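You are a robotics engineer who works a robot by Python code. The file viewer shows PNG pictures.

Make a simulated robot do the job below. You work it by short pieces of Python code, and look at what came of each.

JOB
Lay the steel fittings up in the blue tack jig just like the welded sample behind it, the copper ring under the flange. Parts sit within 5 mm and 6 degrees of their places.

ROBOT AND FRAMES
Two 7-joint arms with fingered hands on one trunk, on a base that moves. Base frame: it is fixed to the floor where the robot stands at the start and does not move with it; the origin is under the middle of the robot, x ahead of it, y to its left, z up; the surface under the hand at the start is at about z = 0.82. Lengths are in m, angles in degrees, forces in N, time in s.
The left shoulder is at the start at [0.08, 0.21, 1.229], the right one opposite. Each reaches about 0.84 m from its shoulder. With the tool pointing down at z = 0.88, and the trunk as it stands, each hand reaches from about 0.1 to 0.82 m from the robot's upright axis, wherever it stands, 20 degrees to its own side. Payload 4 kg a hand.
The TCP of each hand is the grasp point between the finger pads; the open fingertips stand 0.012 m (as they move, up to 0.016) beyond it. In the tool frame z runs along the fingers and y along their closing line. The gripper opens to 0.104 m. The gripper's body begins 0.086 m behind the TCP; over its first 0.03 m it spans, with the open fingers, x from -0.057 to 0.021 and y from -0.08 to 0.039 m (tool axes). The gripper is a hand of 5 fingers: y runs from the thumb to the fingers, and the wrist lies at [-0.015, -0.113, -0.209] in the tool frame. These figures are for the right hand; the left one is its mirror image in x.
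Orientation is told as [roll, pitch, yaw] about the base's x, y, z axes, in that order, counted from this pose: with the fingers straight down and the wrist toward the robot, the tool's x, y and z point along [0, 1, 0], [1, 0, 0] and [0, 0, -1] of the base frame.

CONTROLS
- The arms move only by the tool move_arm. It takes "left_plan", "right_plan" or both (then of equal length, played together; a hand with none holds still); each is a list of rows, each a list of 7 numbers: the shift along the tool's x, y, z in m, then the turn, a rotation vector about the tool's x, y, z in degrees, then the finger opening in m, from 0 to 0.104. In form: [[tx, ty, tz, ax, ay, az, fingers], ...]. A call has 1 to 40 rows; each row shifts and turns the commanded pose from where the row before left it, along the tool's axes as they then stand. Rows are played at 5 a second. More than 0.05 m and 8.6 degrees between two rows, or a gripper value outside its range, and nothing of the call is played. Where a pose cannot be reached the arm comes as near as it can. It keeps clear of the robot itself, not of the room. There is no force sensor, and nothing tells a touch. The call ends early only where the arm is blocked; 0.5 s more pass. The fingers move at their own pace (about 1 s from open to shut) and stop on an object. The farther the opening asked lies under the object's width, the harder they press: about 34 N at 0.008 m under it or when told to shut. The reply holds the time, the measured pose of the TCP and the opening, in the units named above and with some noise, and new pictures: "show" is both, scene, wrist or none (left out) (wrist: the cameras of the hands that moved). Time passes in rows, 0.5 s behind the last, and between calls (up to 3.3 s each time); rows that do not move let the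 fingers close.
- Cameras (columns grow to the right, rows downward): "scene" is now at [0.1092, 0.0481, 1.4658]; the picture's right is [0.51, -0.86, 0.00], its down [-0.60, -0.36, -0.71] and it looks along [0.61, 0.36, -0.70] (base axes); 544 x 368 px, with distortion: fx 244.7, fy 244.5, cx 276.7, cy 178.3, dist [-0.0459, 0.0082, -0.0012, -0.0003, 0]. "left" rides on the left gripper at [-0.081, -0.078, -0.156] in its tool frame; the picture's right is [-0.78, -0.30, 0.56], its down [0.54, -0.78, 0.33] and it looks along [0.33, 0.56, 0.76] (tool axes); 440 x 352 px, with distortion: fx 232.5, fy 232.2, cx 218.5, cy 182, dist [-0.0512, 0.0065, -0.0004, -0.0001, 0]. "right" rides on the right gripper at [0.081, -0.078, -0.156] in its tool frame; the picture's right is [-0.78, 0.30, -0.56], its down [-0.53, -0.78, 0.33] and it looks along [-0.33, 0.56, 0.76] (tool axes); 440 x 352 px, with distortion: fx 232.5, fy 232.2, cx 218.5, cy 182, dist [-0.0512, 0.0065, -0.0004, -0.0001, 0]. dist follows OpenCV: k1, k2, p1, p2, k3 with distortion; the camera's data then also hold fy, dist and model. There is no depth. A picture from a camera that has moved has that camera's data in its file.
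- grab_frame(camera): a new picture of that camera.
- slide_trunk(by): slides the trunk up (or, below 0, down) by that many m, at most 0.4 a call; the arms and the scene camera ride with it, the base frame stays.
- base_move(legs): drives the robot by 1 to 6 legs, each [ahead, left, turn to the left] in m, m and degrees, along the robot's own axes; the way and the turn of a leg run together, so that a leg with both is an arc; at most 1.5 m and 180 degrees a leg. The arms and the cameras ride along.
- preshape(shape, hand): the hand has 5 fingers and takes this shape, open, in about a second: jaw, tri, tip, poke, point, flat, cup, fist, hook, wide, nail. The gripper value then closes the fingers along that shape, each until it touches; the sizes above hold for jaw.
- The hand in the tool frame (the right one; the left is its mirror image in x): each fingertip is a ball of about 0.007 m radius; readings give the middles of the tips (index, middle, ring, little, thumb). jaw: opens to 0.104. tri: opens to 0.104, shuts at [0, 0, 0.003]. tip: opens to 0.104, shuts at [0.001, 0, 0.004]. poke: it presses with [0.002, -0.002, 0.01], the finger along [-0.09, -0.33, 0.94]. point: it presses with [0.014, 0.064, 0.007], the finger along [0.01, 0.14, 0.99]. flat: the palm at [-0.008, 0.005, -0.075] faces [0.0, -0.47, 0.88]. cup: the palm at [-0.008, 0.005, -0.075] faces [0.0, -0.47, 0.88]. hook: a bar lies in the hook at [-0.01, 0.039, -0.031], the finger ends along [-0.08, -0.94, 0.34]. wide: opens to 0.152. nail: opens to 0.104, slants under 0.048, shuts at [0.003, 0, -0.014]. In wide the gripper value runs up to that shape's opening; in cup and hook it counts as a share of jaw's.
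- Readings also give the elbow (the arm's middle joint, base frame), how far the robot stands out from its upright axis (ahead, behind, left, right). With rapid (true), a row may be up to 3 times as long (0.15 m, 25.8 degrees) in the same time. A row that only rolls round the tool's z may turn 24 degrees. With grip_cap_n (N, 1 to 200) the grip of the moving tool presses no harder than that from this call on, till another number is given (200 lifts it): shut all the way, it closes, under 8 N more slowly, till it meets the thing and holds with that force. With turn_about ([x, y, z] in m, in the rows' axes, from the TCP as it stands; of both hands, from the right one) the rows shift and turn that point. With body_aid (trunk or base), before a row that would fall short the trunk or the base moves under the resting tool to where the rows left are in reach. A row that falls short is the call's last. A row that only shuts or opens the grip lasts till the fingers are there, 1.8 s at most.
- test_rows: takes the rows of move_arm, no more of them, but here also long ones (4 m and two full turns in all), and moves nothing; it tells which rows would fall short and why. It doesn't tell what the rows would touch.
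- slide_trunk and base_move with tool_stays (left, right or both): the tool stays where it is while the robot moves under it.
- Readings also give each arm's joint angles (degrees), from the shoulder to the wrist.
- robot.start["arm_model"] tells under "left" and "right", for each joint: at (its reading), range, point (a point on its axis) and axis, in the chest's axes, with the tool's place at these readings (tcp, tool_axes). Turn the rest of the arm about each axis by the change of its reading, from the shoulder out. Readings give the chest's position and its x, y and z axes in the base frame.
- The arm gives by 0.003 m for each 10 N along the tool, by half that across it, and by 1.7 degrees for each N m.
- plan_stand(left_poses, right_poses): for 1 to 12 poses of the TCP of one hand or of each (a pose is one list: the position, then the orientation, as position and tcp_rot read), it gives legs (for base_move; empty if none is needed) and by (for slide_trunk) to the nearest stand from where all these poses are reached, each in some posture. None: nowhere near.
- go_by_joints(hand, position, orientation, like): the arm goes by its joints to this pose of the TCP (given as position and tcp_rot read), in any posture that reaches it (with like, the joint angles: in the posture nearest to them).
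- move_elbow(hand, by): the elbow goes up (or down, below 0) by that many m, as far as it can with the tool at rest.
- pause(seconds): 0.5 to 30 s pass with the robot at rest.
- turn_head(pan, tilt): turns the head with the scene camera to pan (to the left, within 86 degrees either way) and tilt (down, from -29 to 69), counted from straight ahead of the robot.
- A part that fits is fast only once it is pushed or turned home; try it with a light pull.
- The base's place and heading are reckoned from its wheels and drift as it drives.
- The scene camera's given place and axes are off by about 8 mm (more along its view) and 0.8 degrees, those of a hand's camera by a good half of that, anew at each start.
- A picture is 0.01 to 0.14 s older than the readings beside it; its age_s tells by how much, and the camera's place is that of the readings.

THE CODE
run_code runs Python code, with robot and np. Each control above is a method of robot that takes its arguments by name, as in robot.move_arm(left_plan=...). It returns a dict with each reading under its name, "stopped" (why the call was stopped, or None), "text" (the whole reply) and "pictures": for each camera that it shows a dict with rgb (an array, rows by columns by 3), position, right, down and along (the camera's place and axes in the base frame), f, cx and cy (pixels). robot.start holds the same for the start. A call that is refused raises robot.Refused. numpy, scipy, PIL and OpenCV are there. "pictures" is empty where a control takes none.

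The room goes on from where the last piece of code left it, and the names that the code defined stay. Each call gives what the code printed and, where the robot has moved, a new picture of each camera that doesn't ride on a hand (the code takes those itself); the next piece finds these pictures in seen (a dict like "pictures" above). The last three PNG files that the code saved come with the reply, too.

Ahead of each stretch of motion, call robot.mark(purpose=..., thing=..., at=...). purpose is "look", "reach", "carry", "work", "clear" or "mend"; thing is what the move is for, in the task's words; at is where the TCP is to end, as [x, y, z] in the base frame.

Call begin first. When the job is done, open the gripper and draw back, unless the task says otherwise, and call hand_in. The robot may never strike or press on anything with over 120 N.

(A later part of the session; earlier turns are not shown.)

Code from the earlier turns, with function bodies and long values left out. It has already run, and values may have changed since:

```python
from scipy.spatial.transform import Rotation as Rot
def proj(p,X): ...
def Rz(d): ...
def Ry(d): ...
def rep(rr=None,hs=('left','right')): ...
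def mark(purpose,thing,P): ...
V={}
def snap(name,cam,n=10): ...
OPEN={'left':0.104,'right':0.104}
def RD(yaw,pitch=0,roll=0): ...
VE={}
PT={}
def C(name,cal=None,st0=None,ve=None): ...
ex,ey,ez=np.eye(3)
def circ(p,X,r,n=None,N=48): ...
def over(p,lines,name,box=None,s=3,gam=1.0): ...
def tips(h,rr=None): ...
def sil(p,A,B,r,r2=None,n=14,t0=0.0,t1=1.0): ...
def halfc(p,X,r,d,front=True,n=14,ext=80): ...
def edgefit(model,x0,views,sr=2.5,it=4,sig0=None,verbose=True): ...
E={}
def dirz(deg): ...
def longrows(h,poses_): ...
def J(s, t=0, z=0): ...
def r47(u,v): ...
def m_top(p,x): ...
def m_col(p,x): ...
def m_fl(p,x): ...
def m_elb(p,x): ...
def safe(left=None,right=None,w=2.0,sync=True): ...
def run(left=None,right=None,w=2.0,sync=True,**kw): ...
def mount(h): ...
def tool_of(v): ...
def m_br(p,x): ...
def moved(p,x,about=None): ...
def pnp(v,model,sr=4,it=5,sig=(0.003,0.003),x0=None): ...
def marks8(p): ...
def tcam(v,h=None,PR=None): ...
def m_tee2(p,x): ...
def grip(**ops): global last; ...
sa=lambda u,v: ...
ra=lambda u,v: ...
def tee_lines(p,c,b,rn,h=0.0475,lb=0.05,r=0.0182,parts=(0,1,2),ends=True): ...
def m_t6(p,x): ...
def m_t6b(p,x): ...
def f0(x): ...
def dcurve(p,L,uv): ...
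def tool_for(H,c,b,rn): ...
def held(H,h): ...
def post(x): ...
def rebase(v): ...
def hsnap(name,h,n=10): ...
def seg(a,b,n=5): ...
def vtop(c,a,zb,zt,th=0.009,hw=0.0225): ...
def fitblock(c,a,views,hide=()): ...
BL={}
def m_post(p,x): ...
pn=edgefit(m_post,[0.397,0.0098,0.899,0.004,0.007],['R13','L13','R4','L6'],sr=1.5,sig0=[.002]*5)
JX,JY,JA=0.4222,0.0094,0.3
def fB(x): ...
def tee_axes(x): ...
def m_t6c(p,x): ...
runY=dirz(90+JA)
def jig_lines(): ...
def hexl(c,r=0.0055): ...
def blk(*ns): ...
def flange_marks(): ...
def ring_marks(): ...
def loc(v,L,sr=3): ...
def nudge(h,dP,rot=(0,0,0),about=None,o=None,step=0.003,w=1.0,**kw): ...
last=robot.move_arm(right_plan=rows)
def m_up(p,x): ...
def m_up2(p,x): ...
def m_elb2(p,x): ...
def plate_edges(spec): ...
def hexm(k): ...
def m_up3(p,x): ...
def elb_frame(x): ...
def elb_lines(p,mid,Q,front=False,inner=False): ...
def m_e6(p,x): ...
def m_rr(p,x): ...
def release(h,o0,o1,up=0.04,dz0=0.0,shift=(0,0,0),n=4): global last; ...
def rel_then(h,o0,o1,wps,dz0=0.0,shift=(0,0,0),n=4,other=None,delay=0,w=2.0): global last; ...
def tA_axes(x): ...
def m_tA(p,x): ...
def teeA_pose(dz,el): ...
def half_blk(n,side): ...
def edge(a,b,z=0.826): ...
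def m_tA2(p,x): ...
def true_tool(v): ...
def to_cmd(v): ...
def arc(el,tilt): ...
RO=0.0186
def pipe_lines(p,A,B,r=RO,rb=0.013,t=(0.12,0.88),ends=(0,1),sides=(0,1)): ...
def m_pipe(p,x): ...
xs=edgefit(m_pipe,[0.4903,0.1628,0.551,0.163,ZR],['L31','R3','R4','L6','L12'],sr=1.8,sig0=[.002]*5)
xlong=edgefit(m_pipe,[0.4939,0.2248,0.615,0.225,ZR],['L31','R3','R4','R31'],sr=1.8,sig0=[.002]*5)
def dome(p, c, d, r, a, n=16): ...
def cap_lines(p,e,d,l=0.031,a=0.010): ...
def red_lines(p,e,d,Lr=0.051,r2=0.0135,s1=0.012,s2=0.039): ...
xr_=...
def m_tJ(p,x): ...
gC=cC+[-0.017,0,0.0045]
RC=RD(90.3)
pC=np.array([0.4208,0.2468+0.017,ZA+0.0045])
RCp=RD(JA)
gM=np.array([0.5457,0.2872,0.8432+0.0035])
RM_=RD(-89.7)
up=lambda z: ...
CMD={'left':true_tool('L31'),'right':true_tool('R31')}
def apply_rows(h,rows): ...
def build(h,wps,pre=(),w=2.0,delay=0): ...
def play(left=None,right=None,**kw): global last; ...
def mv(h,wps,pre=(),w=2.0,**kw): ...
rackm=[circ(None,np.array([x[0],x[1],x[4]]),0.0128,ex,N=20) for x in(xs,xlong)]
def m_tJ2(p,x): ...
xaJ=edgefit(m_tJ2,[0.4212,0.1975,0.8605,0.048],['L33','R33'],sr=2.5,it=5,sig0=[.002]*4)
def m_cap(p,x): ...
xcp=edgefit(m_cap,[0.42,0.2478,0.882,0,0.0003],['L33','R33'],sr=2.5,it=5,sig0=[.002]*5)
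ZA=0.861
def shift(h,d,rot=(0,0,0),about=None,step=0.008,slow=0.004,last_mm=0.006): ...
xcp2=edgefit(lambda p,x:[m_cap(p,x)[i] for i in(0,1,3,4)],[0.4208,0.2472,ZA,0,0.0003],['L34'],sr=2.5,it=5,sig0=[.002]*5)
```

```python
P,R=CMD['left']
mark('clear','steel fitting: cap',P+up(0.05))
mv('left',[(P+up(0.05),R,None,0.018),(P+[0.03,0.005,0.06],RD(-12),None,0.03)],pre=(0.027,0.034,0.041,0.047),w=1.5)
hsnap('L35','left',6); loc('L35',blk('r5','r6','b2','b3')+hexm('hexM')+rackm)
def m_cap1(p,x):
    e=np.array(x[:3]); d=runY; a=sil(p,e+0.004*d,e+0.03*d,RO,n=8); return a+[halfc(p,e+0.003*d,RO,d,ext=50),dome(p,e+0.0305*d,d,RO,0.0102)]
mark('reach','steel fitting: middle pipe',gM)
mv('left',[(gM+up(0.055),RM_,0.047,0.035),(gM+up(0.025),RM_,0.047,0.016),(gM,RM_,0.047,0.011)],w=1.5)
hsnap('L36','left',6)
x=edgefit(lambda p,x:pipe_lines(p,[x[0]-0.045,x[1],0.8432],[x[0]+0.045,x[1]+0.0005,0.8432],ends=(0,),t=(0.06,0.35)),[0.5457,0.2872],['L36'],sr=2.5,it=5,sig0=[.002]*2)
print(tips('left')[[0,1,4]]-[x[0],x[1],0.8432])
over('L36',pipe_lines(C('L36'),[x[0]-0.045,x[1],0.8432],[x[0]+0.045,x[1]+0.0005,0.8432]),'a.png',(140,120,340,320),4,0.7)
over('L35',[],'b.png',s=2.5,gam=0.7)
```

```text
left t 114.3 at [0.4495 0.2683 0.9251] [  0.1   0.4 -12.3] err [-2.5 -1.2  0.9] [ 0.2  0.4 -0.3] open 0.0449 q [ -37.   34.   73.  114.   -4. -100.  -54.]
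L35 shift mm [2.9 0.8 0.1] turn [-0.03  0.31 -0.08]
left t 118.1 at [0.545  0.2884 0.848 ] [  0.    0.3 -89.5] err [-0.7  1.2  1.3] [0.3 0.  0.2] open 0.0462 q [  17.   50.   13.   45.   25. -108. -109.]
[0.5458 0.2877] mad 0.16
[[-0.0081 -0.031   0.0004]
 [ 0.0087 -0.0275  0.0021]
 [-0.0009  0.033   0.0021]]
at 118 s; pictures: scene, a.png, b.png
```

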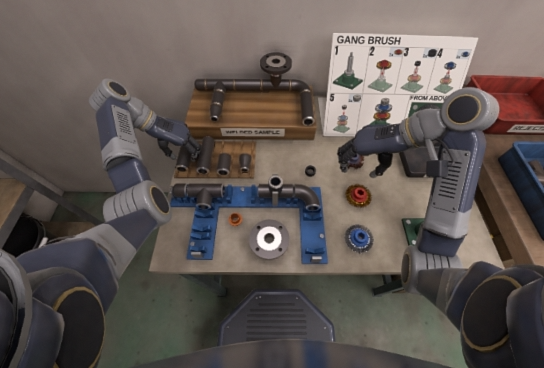

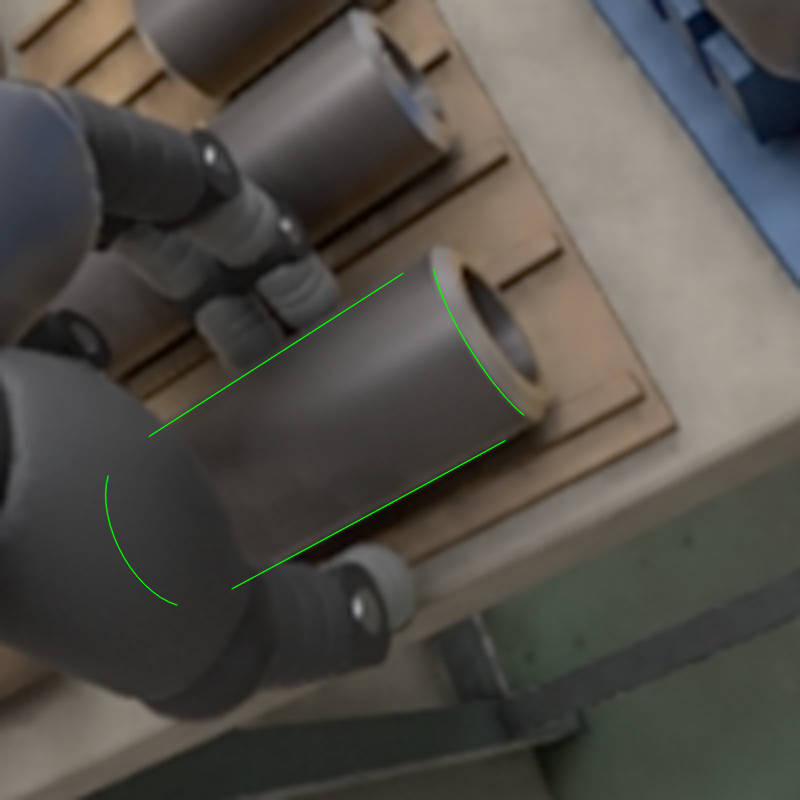

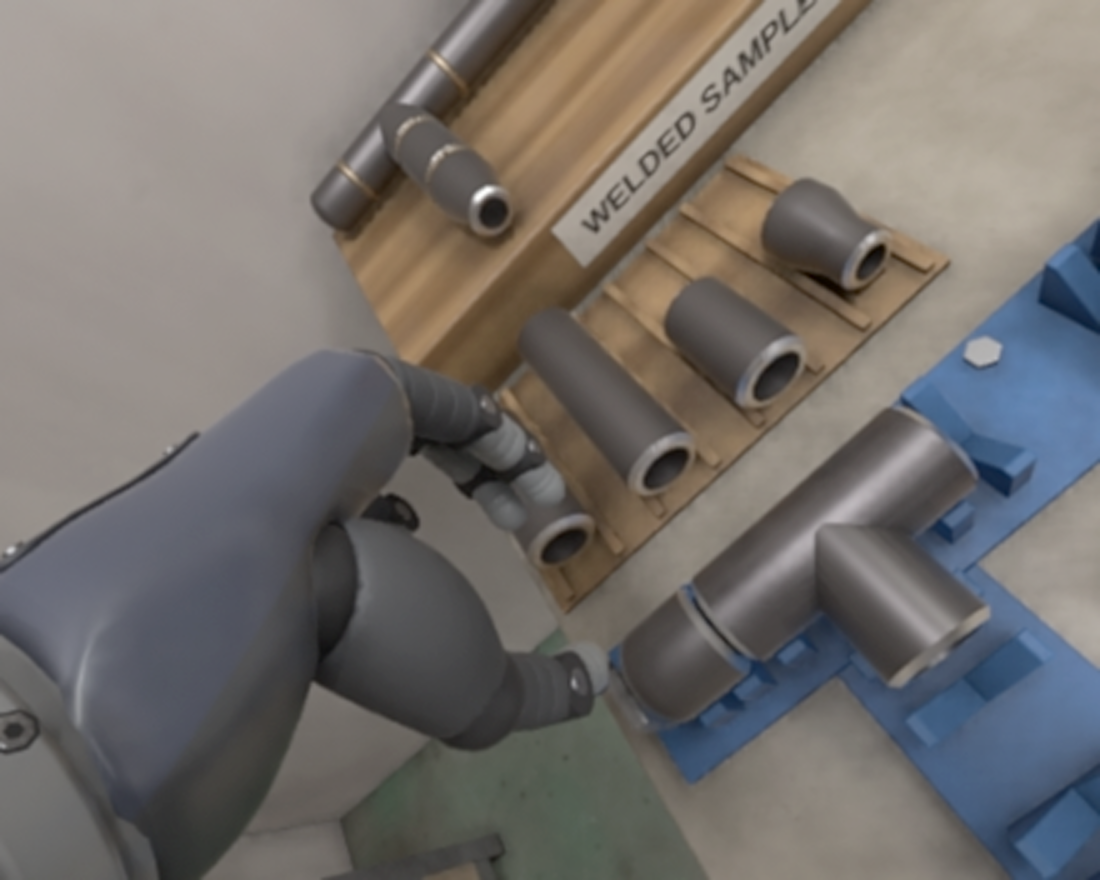

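```python
play(left=[[0,0,0,0,0,0,0.017]]); print(last['left_fingertips'])
pM=J(0.1033-JY,0,ZA+0.005)
mark('carry','steel fitting: middle pipe',pM)
mv('left',[(gM+up(0.07),RM_,None,0.02),(pM+[0.02,0.04,0.07],RD(-12),None,0.04),(pM+[0,0.002,0.058],RCp,None,0.02),(pM+[0,0,0.042],RCp,None,0.012)])
print(last['left_fingertips'])
hsnap('L37','left',8); hsnap('R37','right',8); snap('S37','scene')
over('L37',[],'a.png',s=3,gam=0.7); over('R37',[],'b.png',(130,0,270,140),7,0.7)
```

```text
left t 119.2 at [0.5441 0.2867 0.8488] [ -0.    0.4 -89.7] err [-1.6 -0.5  2.1] [0.4 0.  0. ] open 0.0273 q [  17.   50.   13.   45.   25. -108. -109.]
[[-0.0088, 0.0235, 0.0047], [0.0078, 0.0237, 0.0043], [0.0256, -0.0081, -0.06], [0.036, -0.0083, -0.0655], [-0.0008, -0.0237, 0.0027]]
left t 123.5 at [0.4196 0.1028 0.9076] [0.4 0.2 0.2] err [-2.1 -0.5 -0.4] [ 0.4  0.2 -0.1] open 0.026 q [-23.   6.   1. 120. -14. -91.  18.]
[[-0.0076, 0.0231, 0.0046], [0.0112, 0.0233, 0.0038], [0.0248, -0.0055, -0.0651], [0.0366, -0.006, -0.0708], [0.0008, -0.0234, 0.0025]]
at 123 s; pictures: scene, a.png, b.png
```

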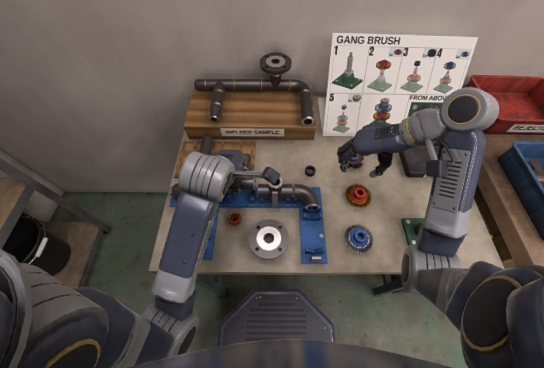

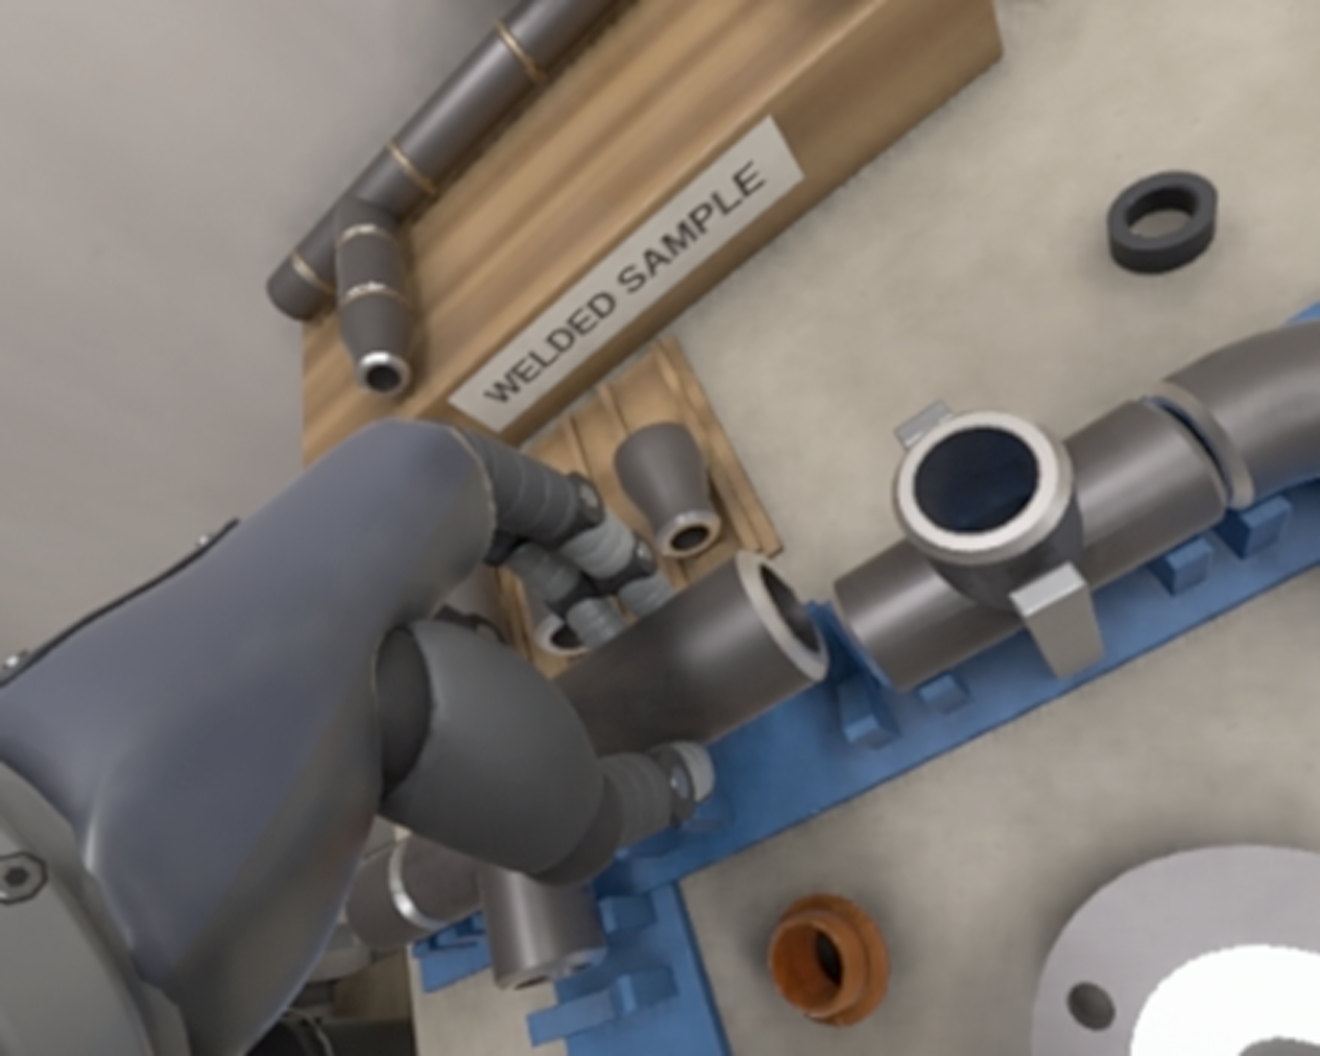

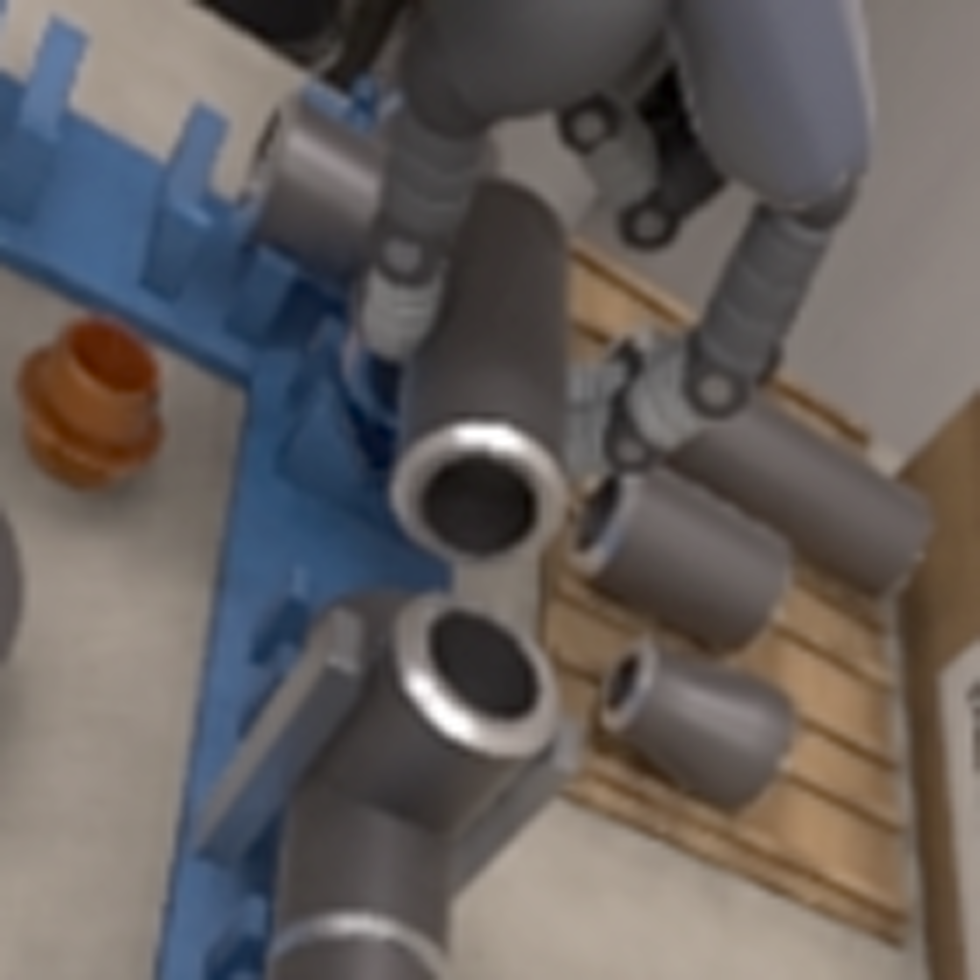

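```python
hsnap('L37','left',8); hsnap('R37','right',8)
redm=[circ(None,xr_[:3]-[xr_[4],0,0],0.008,ex,N=16)]
loc('L37',half_blk('r6',1)+half_blk('r7',1)+half_blk('r8',1)+half_blk('r9',1)+blk('b2')+m_post(None,pn)+ring_marks()+redm+[circ(None,PT['fFL'],0.0041,ez,N=12),circ(None,E['sred'],0.008,ex,N=20)])
loc('R37',blk('b2','b3','e2')+flange_marks()+ring_marks()+m_post(None,pn)+hexm('hexR'))
def m_up4(p,x):
    c=np.array(x[:3]); b=Ry(x[3]*1000)@ez; d=runY; h=x[5]
    if p['cam']=='left': return [circ(p,c+x[4]*b,0.013,b,N=30),halfc(p,c+(h-0.003)*d,RO,d,ext=60),halfc(p,c-(h-0.003)*d,RO,d,ext=60)]+sil(p,c+0.03*d,c+0.043*d,RO,n=6)+sil(p,c-0.03*d,c-0.043*d,RO,n=6)
    return [circ(p,c+x[4]*b,0.013,b,N=30)]
xu=edgefit(m_up4,[0.4218,0.0088,0.861,0,0.05,0.048],['L37','R37'],sr=2.5,it=5,sig0=[.002]*3+[.003,.001,.001])
def m_mid(p,x):
    d=Rot.from_rotvec(np.radians([x[3]*1000,0,x[4]*1000])).as_matrix()@ey; c=np.array(x[:3]); e=c-0.045*d
    if p['cam']=='right': return [circ(p,e,0.013,d,N=24),halfc(p,c+0.042*d,RO,d,ext=40)]+sil(p,c-0.04*d,c-0.015*d,RO,n=6)+[max(sil(p,c+0.015*d,c+0.04*d,RO,n=6),key=lambda l:l[:,0].mean())]
    return [circ(p,e,0.013,d,N=24),halfc(p,e+0.003*d,RO,d,ext=70)]+sil(p,c-0.04*d,c-0.012*d,RO,n=10)
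xmp=edgefit(m_mid,[0.421,0.103,0.903,0,0.0003],['L37','R37'],sr=2.5,it=5,sig0=[.002]*3+[.003]*2)
over('L37',m_up4(C('L37'),xu)+m_mid(C('L37'),xmp),'a.png',(180,115,430,270),5,0.7); over('R37',m_up4(C('R37'),xu)+m_mid(C('R37'),xmp),'b.png',(160,10,240,130),7,0.7)
```

```text
L37 shift mm [ 0.7 -0.1 -0.5] turn [ 0.06 -0.3   0.17]
R37 shift mm [ 1.7 -1.   1.5] turn [-0.08  0.18  0.11]
[0.4209 0.0087 0.8619 0.0007 0.0487 0.0497] mad 0.17
[0.4207 0.1058 0.9029 0.     0.0011] mad 0.20
at 123 s; pictures: a.png, b.png
```

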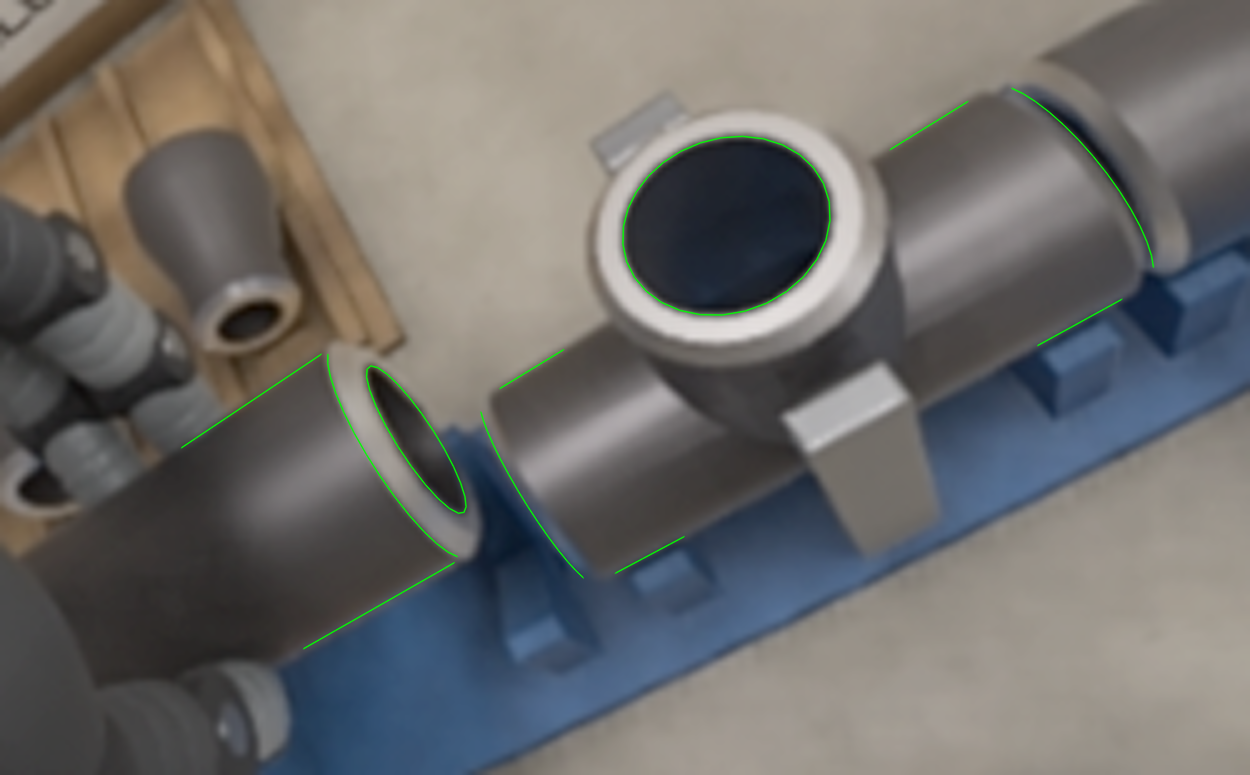

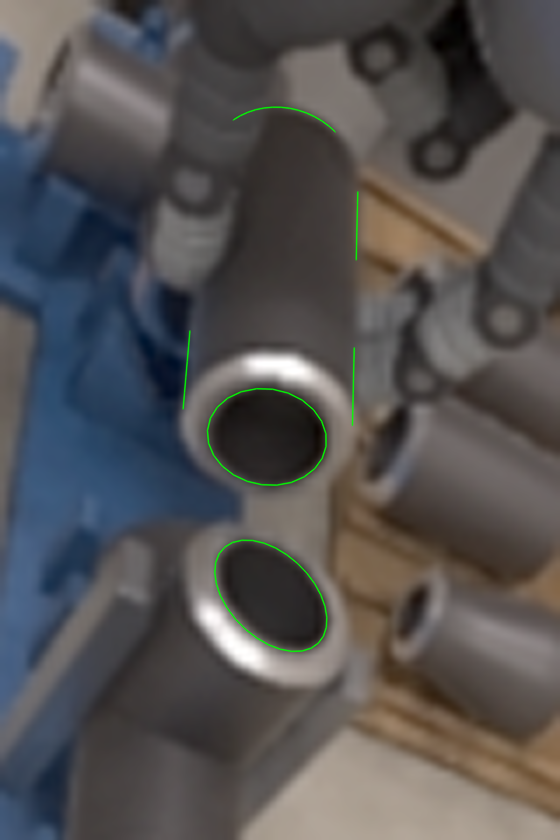

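```python
P,R=CMD['left']; Pn=P+[0.0008,-0.0026,0]; Rn=Rz(-0.6)@R
mv('left',[(Pn-up(0.003),Rn,None,0.003),(Pn-up(0.018),Rn,None,0.005)],w=1.2)
hsnap('L38','left',6); hsnap('R38','right',6); VE['R38']=VE['R37']
LM37=half_blk('r7',1)+half_blk('r8',1)+half_blk('r9',1)+blk('b2')+m_post(None,pn)+ring_marks()+redm+[circ(None,PT['fFL'],0.0041,ez,N=12),circ(None,E['sred'],0.008,ex,N=20)]
loc('L38',LM37)
xmp2=edgefit(m_mid,[0.4215,0.1032,0.885,0,0.0003],['L38'],sr=2.5,it=5,sig0=[.002]*3+[.0005]*2)
over('L38',m_up4(C('L38'),xu)+m_mid(C('L38'),xmp2),'a.png',(180,100,430,270),5,0.7)
```

```text
left t 124.9 at [0.4211 0.0998 0.8911] [ 0.4  0.2 -0.3] err [-1.4 -0.9  1.1] [ 0.4  0.2 -0. ] open 0.026 q [-23.   4.   1. 118. -14. -87.  19.]
L38 shift mm [ 1.1  0.2 -0. ] turn [ 0.06 -0.04  0.14]
[0.42   0.1025 0.8896 0.0009 0.0011] mad 0.18
at 125 s; pictures: scene, a.png
```

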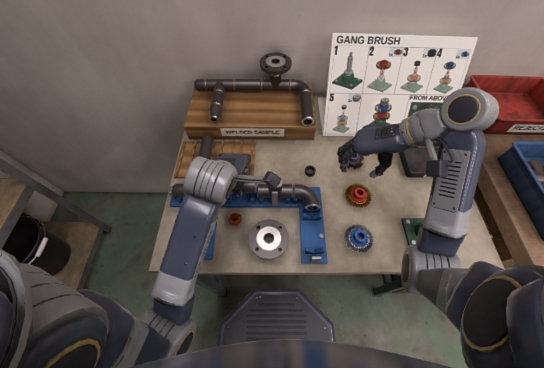

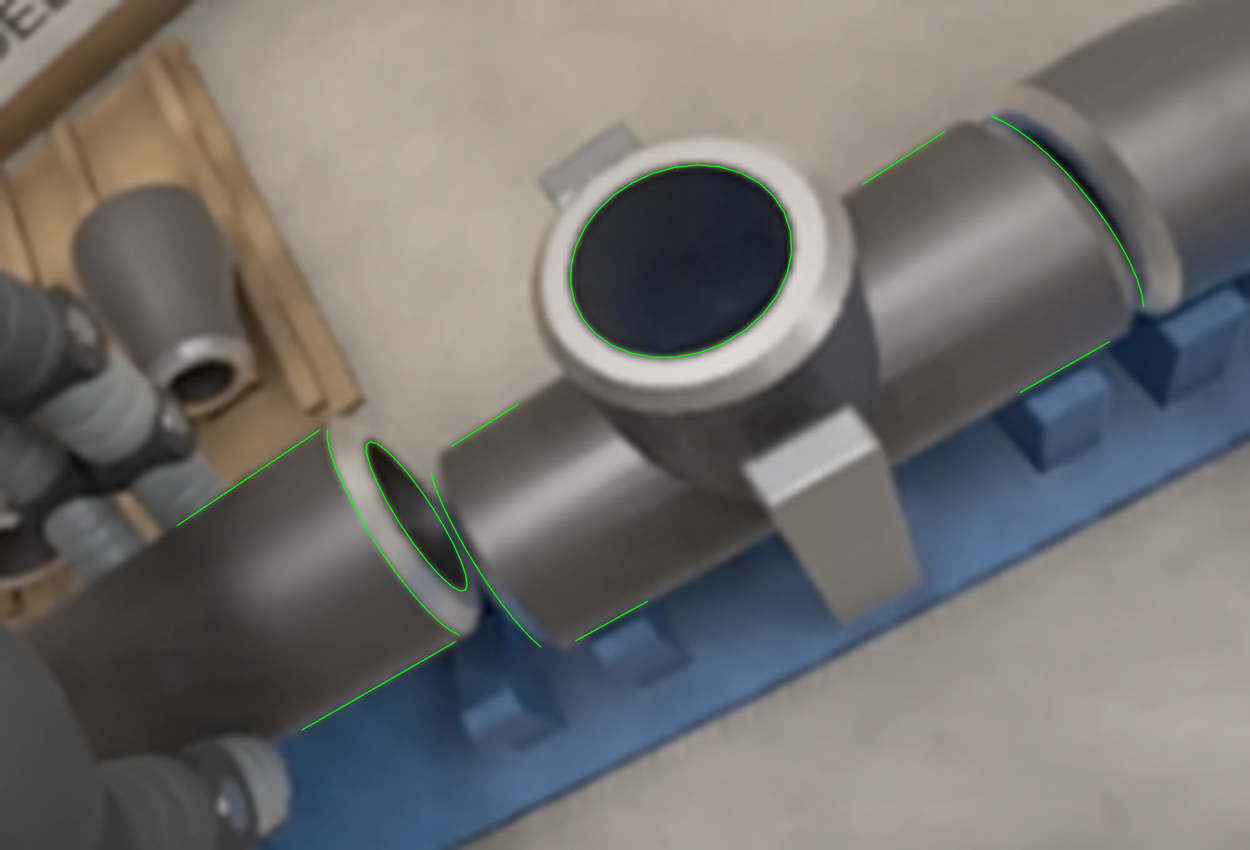

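```python
shift('left',np.array([0.0003,0.0004,-0.0235]),step=0.007)
hsnap('L39','left',6); loc('L39',LM37)
xmp2=edgefit(m_mid,[0.4215,0.1032,0.862,0,0.0003],['L39'],sr=2.5,it=5,sig0=[.002]*3+[.0005]*2)
over('L39',m_up4(C('L39'),xu)+m_mid(C('L39'),xmp2)[1:],'a.png',(180,70,430,270),5,0.7)
```

```text
left t 126.4 at [0.4212 0.1002 0.8679] [ 0.4  0.1 -0.3] err [-1.6 -0.9  1.4] [ 0.4  0.1 -0. ] open 0.026 q [-23.   1.   1. 115. -14. -81.  20.]
L39 shift mm [ 1.6  0.3 -0.4] turn [0.09 0.08 0.23]
[0.42   0.1027 0.866  0.0001 0.0011] mad 0.15
at 126 s; pictures: scene, a.png
```

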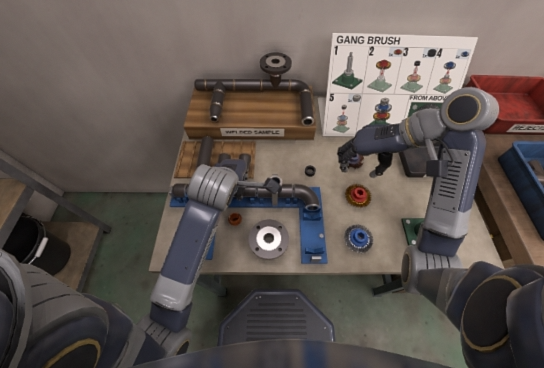

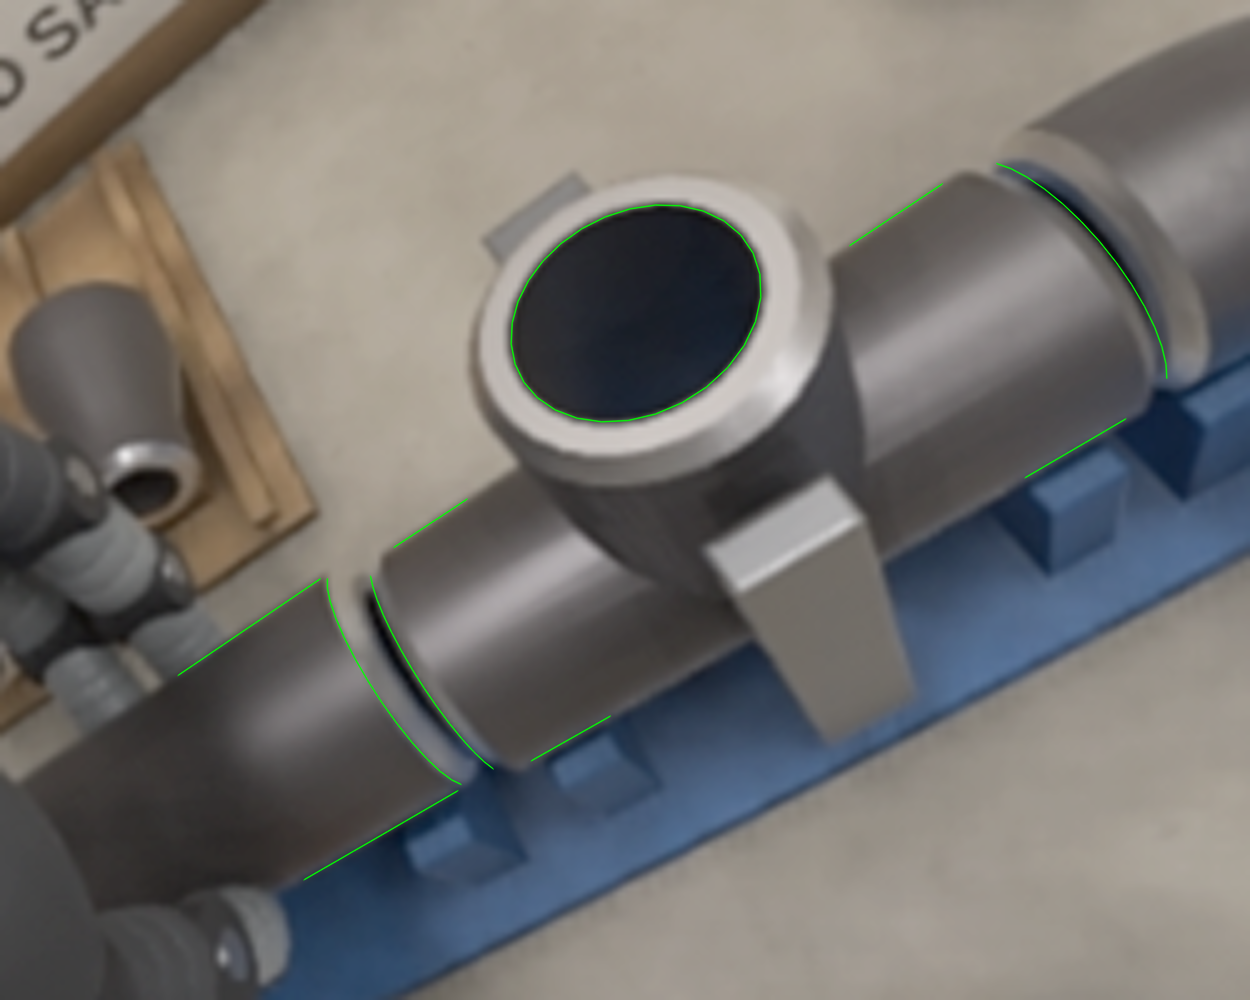

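```python
P,R=CMD['left']
mark('clear','steel fitting: middle pipe',P+up(0.06))
play(left=[[0,0,0.001,0,0,0,0.024]]+build('left',[(P+up(0.06),R,None,0.018),(P+[0.035,0.035,0.075],RD(-25),None,0.03)],pre=(0.032,0.040,0.046),w=1.5))
hsnap('L40','left',6)
gL=np.array([0.5543,0.2248,0.8432+0.003])
mark('reach','steel fitting: long pipe',gL)
mv('left',[(gL+up(0.06),RM_,0.046,0.035),(gL+up(0.025),RM_,0.046,0.016),(gL,RM_,0.046,0.011)],w=1.5)
hsnap('L41','left',6)
x=edgefit(lambda p,x:pipe_lines(p,[x[0]-0.06,x[1],0.8432],[x[0]+0.06,x[1]+0.0005,0.8432],ends=(0,),t=(0.05,0.38)),[0.5543,0.2248],['L41'],sr=2.5,it=5,sig0=[.002]*2)
print(tips('left')[[0,1,4]]-[x[0],x[1],0.8432])
over('L41',pipe_lines(C('L41'),[x[0]-0.06,x[1],0.8432],[x[0]+0.06,x[1]+0.0005,0.8432]),'a.png',(140,120,340,320),4,0.7)
over('L40',[],'b.png',s=2.5,gam=0.7)
```

```text
left t 129.8 at [0.4564 0.1345 0.9411] [  0.2   0.3 -25.2] err [-1.4 -1.6  0.6] [ 0.3  0.2 -0.2] open 0.046 q [-10.  17.   8. 115.  12. -98. -19.]
left t 132.8 at [0.5531 0.2246 0.8469] [ -0.2   0.3 -89.7] err [-1.2 -0.2  0.7] [0.3 0.2 0. ] open 0.046 q [  14.   47.    3.   49.   34. -104.  -99.]
[0.5533 0.2257] mad 0.13
[[-0.0096 -0.0307  0.0004]
 [ 0.009  -0.0305 -0.0011]
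 [ 0.0004  0.0307  0.0002]]
at 133 s; pictures: scene, a.png, b.png
```

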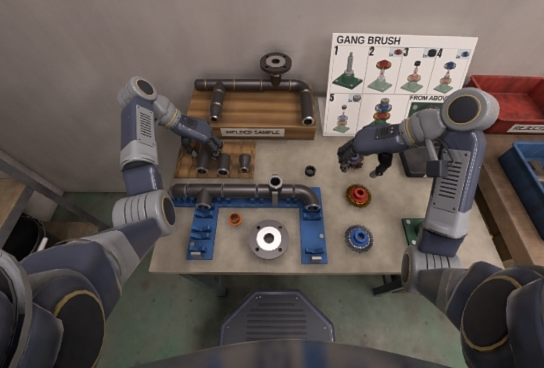

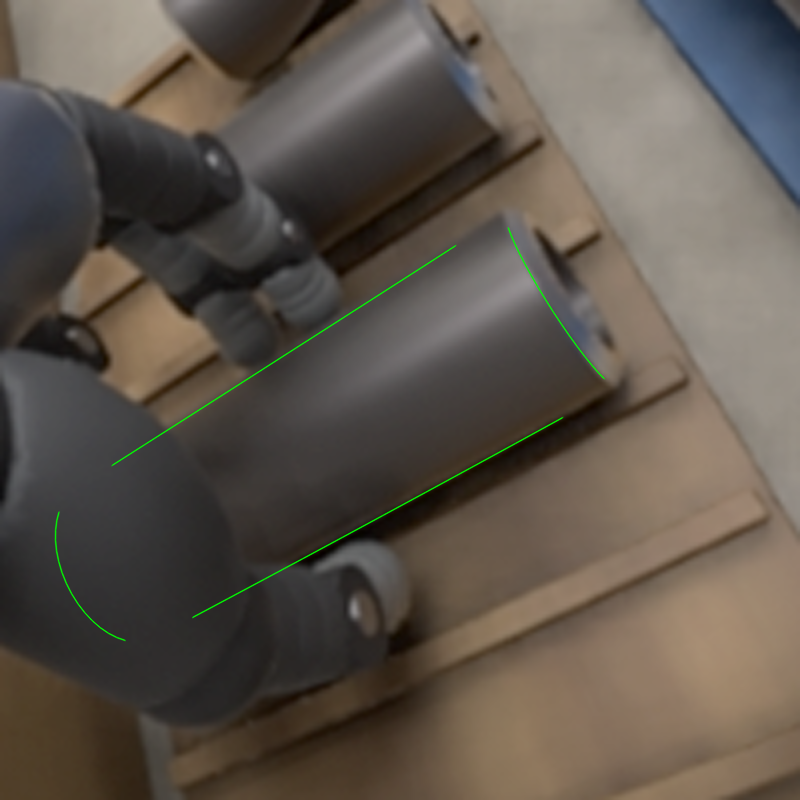

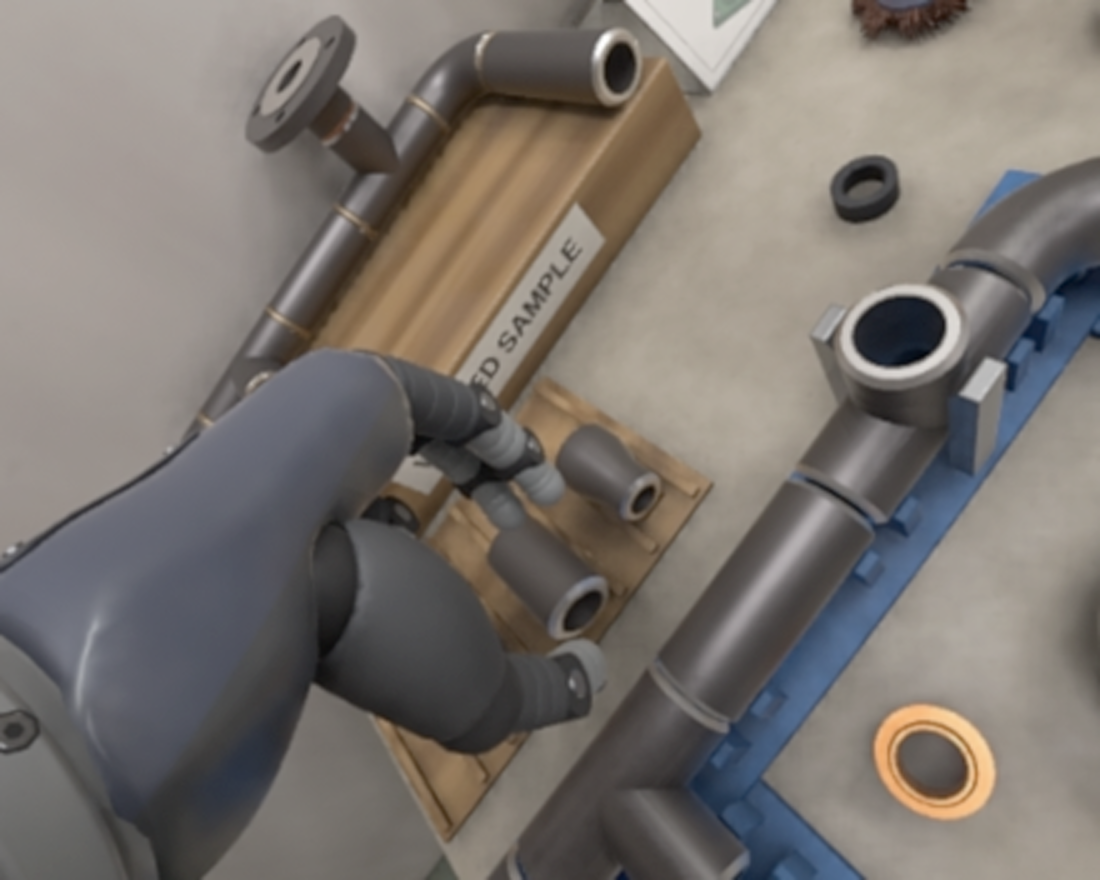

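```python
import inspect
rep()
print(CMD, OPEN)
```

```text
t 132.8 stopped None chest [ 0.0044 -0.0024  1.2288] [0.2247, 0.3682, 23.4]
left [0.5531 0.2246 0.8469] [ -0.2   0.3 -89.7] open 0.046 tri q [13.5, 46.7, 3.1, 49.0, 34.0, -103.9, -99.2] elbow [0.2822 0.2562 1.0074]
right [ 0.4186 -0.1866  0.9714] [-0.1  0.1 70. ] open 0.0491 tri q [33.6, 30.1, -22.0, 106.9, 54.9, -115.6, -50.1] elbow [ 0.1895 -0.2911  0.9611]
{'left': (array([0.5543, 0.2248, 0.8462]), array([[ 1.    ,  0.0052,  0.    ],
       [ 0.0052, -1.    ,  0.    ],
       [-0.    ,  0.    , -1.    ]])), 'right': (array([ 0.42  , -0.1884,  0.9716]), array([[-0.9405,  0.3397, -0.0054],
       [ 0.3397,  0.9405, -0.0031],
       [ 0.004 , -0.0047, -1.    ]]))} {'left': 0.046000000000000006, 'right': 0.05000000000000001}
at 133 s; pictures: none, as the robot has not moved
```

```python
hsnap('L_a','left',6); hsnap('R_a','right',6); snap('S_a','scene',6)
over('L_a',[], 'a.png', s=2, gam=0.8); over('R_a',jig_lines(), 'b.png', s=2, gam=0.8); over('S_a',[], 'c.png', s=2, gam=0.8)
print(tips('left'))
print([k for k in V.keys()][-20:])
print(BL)
```

```text
[[0.5436 0.1951 0.8436]
 [0.5622 0.1953 0.8421]
 [0.5782 0.232  0.9022]
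 [0.5893 0.2332 0.9089]
 [0.5537 0.2564 0.8434]]
['L31', 'R31', 'S31', 'L32', 'L33', 'R33', 'L34', 'L35', 'L36', 'L37', 'R37', 'S37', 'L38', 'R38', 'L39', 'L40', 'L41', 'L_a', 'R_a', 'S_a']
{'r1': array([0.4209, 0.2767, 0.8329, 0.8531, 0.009 , 0.0227]), 'r2': array([0.4208, 0.2541, 0.8331, 0.8526, 0.0098, 0.0227]), 'r3': array([0.4211, 0.2337, 0.8343, 0.8526, 0.01  , 0.0232]), 'r4': array([0.4214, 0.1614, 0.8335, 0.8523, 0.0104, 0.0232]), 'r5': array([0.4216, 0.1365, 0.833 , 0.8521, 0.0097, 0.0232]), 'r6': array([0.4218, 0.0701, 0.8339, 0.8521, 0.0101, 0.0231]), 'r7': array([0.4219, 0.0452, 0.833 , 0.8519, 0.0091, 0.0233]), 'r8': array([ 0.4229, -0.0267,  0.8329,  0.8536,  0.0101,  0.0242]), 'r9': array([ 0.4222, -0.0463,  0.8343,  0.8524,  0.0104,  0.0229]), 'e1': array([ 0.3789, -0.0895,  0.8324,  0.8516,  0.0102,  0.0226]), 'e2': array([ 0.3551, -0.0897,  0.8341,  0.852 ,  0.0097,  0.0227]), 'b1': array([0.3832, 0.1975, 0.8333, 0.8529, 0.0099, 0.0229]), 'b2': array([0.3588, 0.1973, 0.8339, 0.8522, 0.0096, 0.023 ]), 'b3': array([0.3194, 0.1972, 0.8325, 0.8523, 0.0101, 0.023 ]), 'b4': array([0.3001, 0.1974, 0.8333, 0.8531, 0.0097, 0.0229])}
at 133 s; pictures: a.png, b.png, c.png
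```

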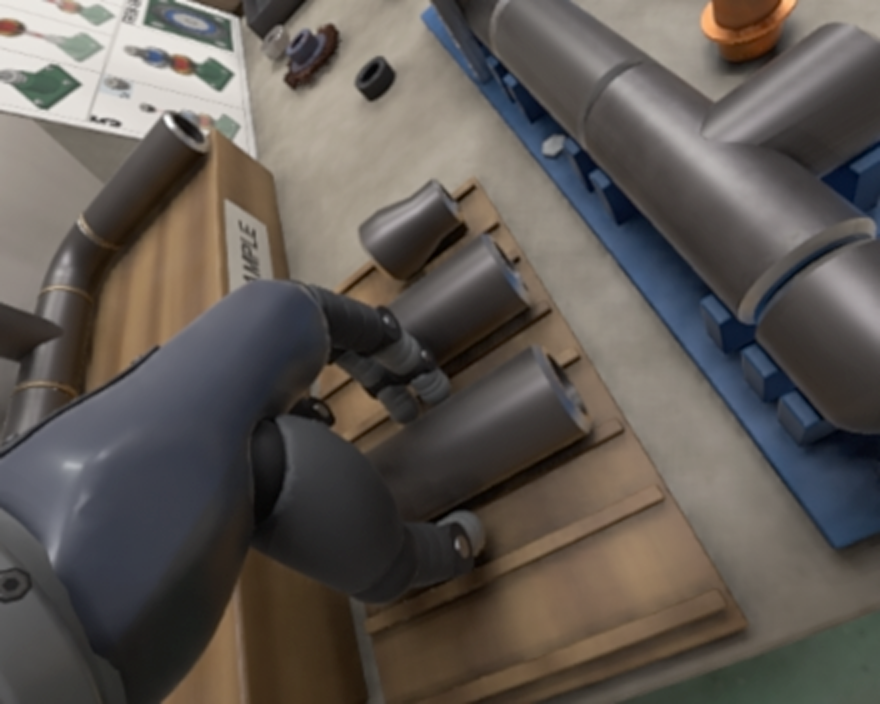

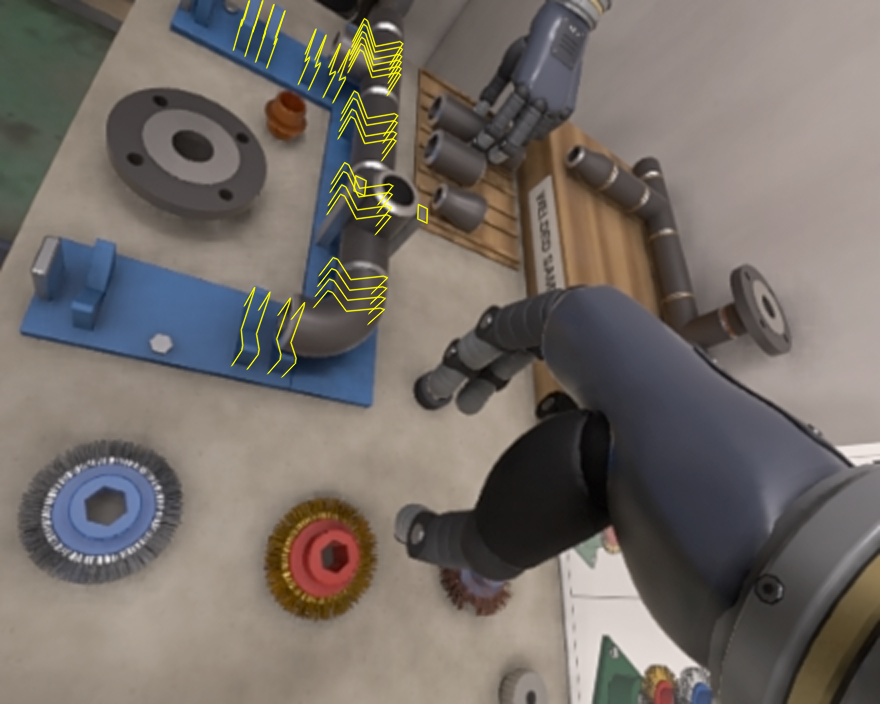

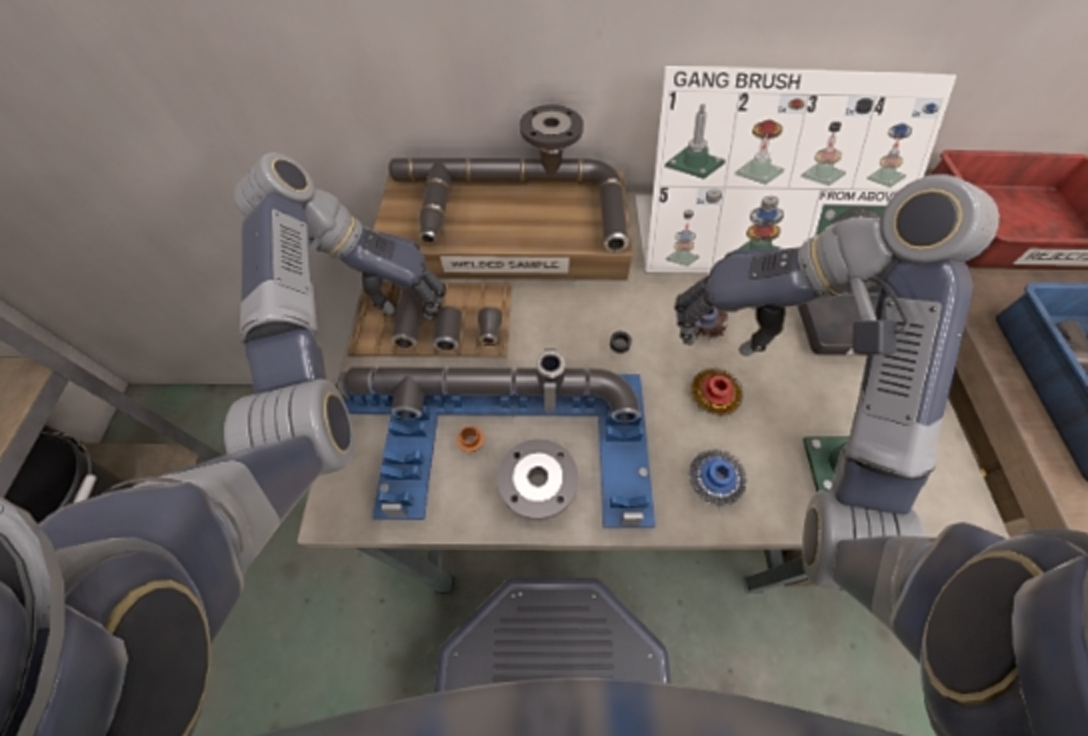

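```python
tgtL=np.array([0.3112,-0.0898,ZA+0.0035])
print(robot.test_rows(left_plan=longrows('left',[(gL+up(0.125),RM_),(tgtL+up(0.105),RM_),(tgtL,RM_)]))['text'])
mark('reach','long pipe',gL)
play(left=[[0,0,0,0,0,0,0.017]])
print(tips('left'))
hsnap('L42','left',8); hsnap('R42','right',8)
over('L42',[], 'a.png', s=2, gam=0.8)
```

```text
every row is in reach
left fingertips at the last pose, as now bent (base frame): [[0.55, 0.378, 0.86], [0.566, 0.386, 0.86], [0.566, 0.426, 0.919], [0.576, 0.431, 0.926], [0.534, 0.438, 0.861]]
left t 134.3 at [0.553  0.2247 0.8471] [ -0.2   0.4 -89.8] err [-1.3 -0.1  0.9] [ 0.4  0.2 -0.1] open 0.0271 q [  14.   47.    3.   49.   34. -104.  -99.]
[[0.5442 0.2013 0.8422]
 [0.5627 0.202  0.8432]
 [0.5772 0.2313 0.9089]
 [0.5888 0.2318 0.9146]
 [0.5536 0.2475 0.844 ]]
at 134 s; pictures: scene, a.png
```

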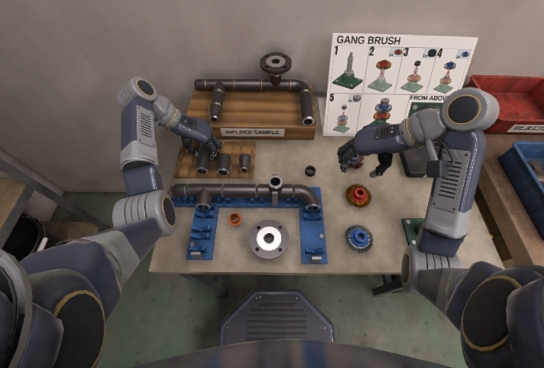

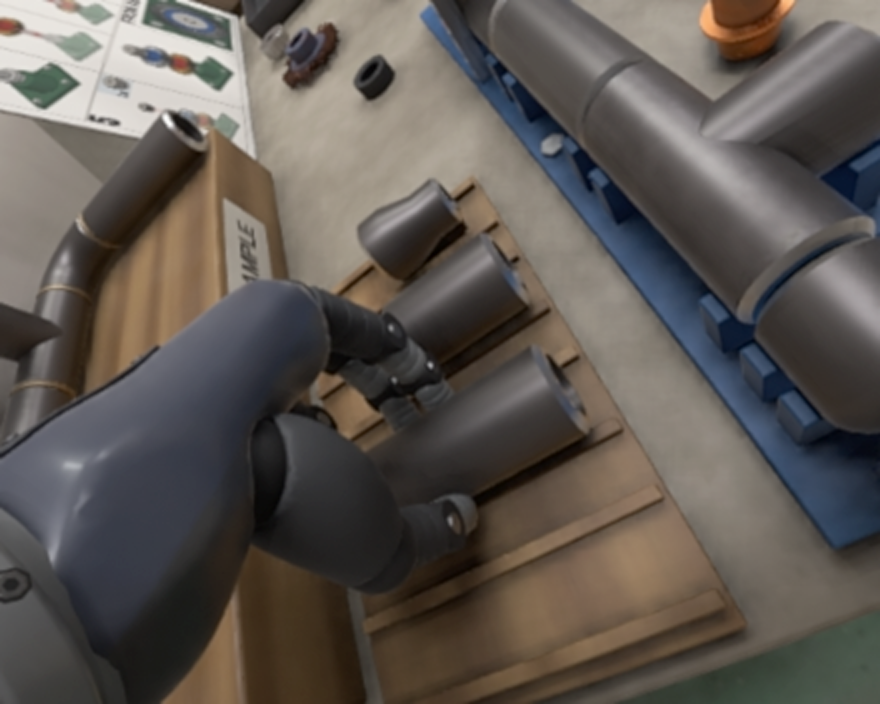

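```python
mark('carry','long pipe',tgtL)
mv('left',[(gL+up(0.012),RM_,None,0.006),(gL+up(0.06),RM_,None,0.018),(gL+np.array([-0.02,-0.025,0.115]),RM_,None,0.028),
           (np.array([0.36,-0.028,0.966]),RM_,None,0.035),(tgtL+up(0.085),RM_,None,0.025),(tgtL+up(0.042),RM_,None,0.012)])
print(tips('left'))
hsnap('L43','left',10); hsnap('R43','right',10); snap('S43','scene',10)
over('L43',[], 'a.png', s=2, gam=0.8); over('R43',[], 'b.png', s=2, gam=0.8)
```

```text
left t 139.4 at [ 0.3096 -0.0906  0.9056] [ -0.2   0.4 -89.8] err [-1.6 -0.8 -0.9] [ 0.4  0.2 -0.1] open 0.0263 q [  3.  23. -50. 107.  40. -89. -30.]
[[ 0.3002 -0.114   0.9012]
 [ 0.3192 -0.1132  0.9017]
 [ 0.3344 -0.0866  0.9716]
 [ 0.3462 -0.0848  0.9752]
 [ 0.3102 -0.0678  0.9025]]
at 139 s; pictures: scene, a.png, b.png
```

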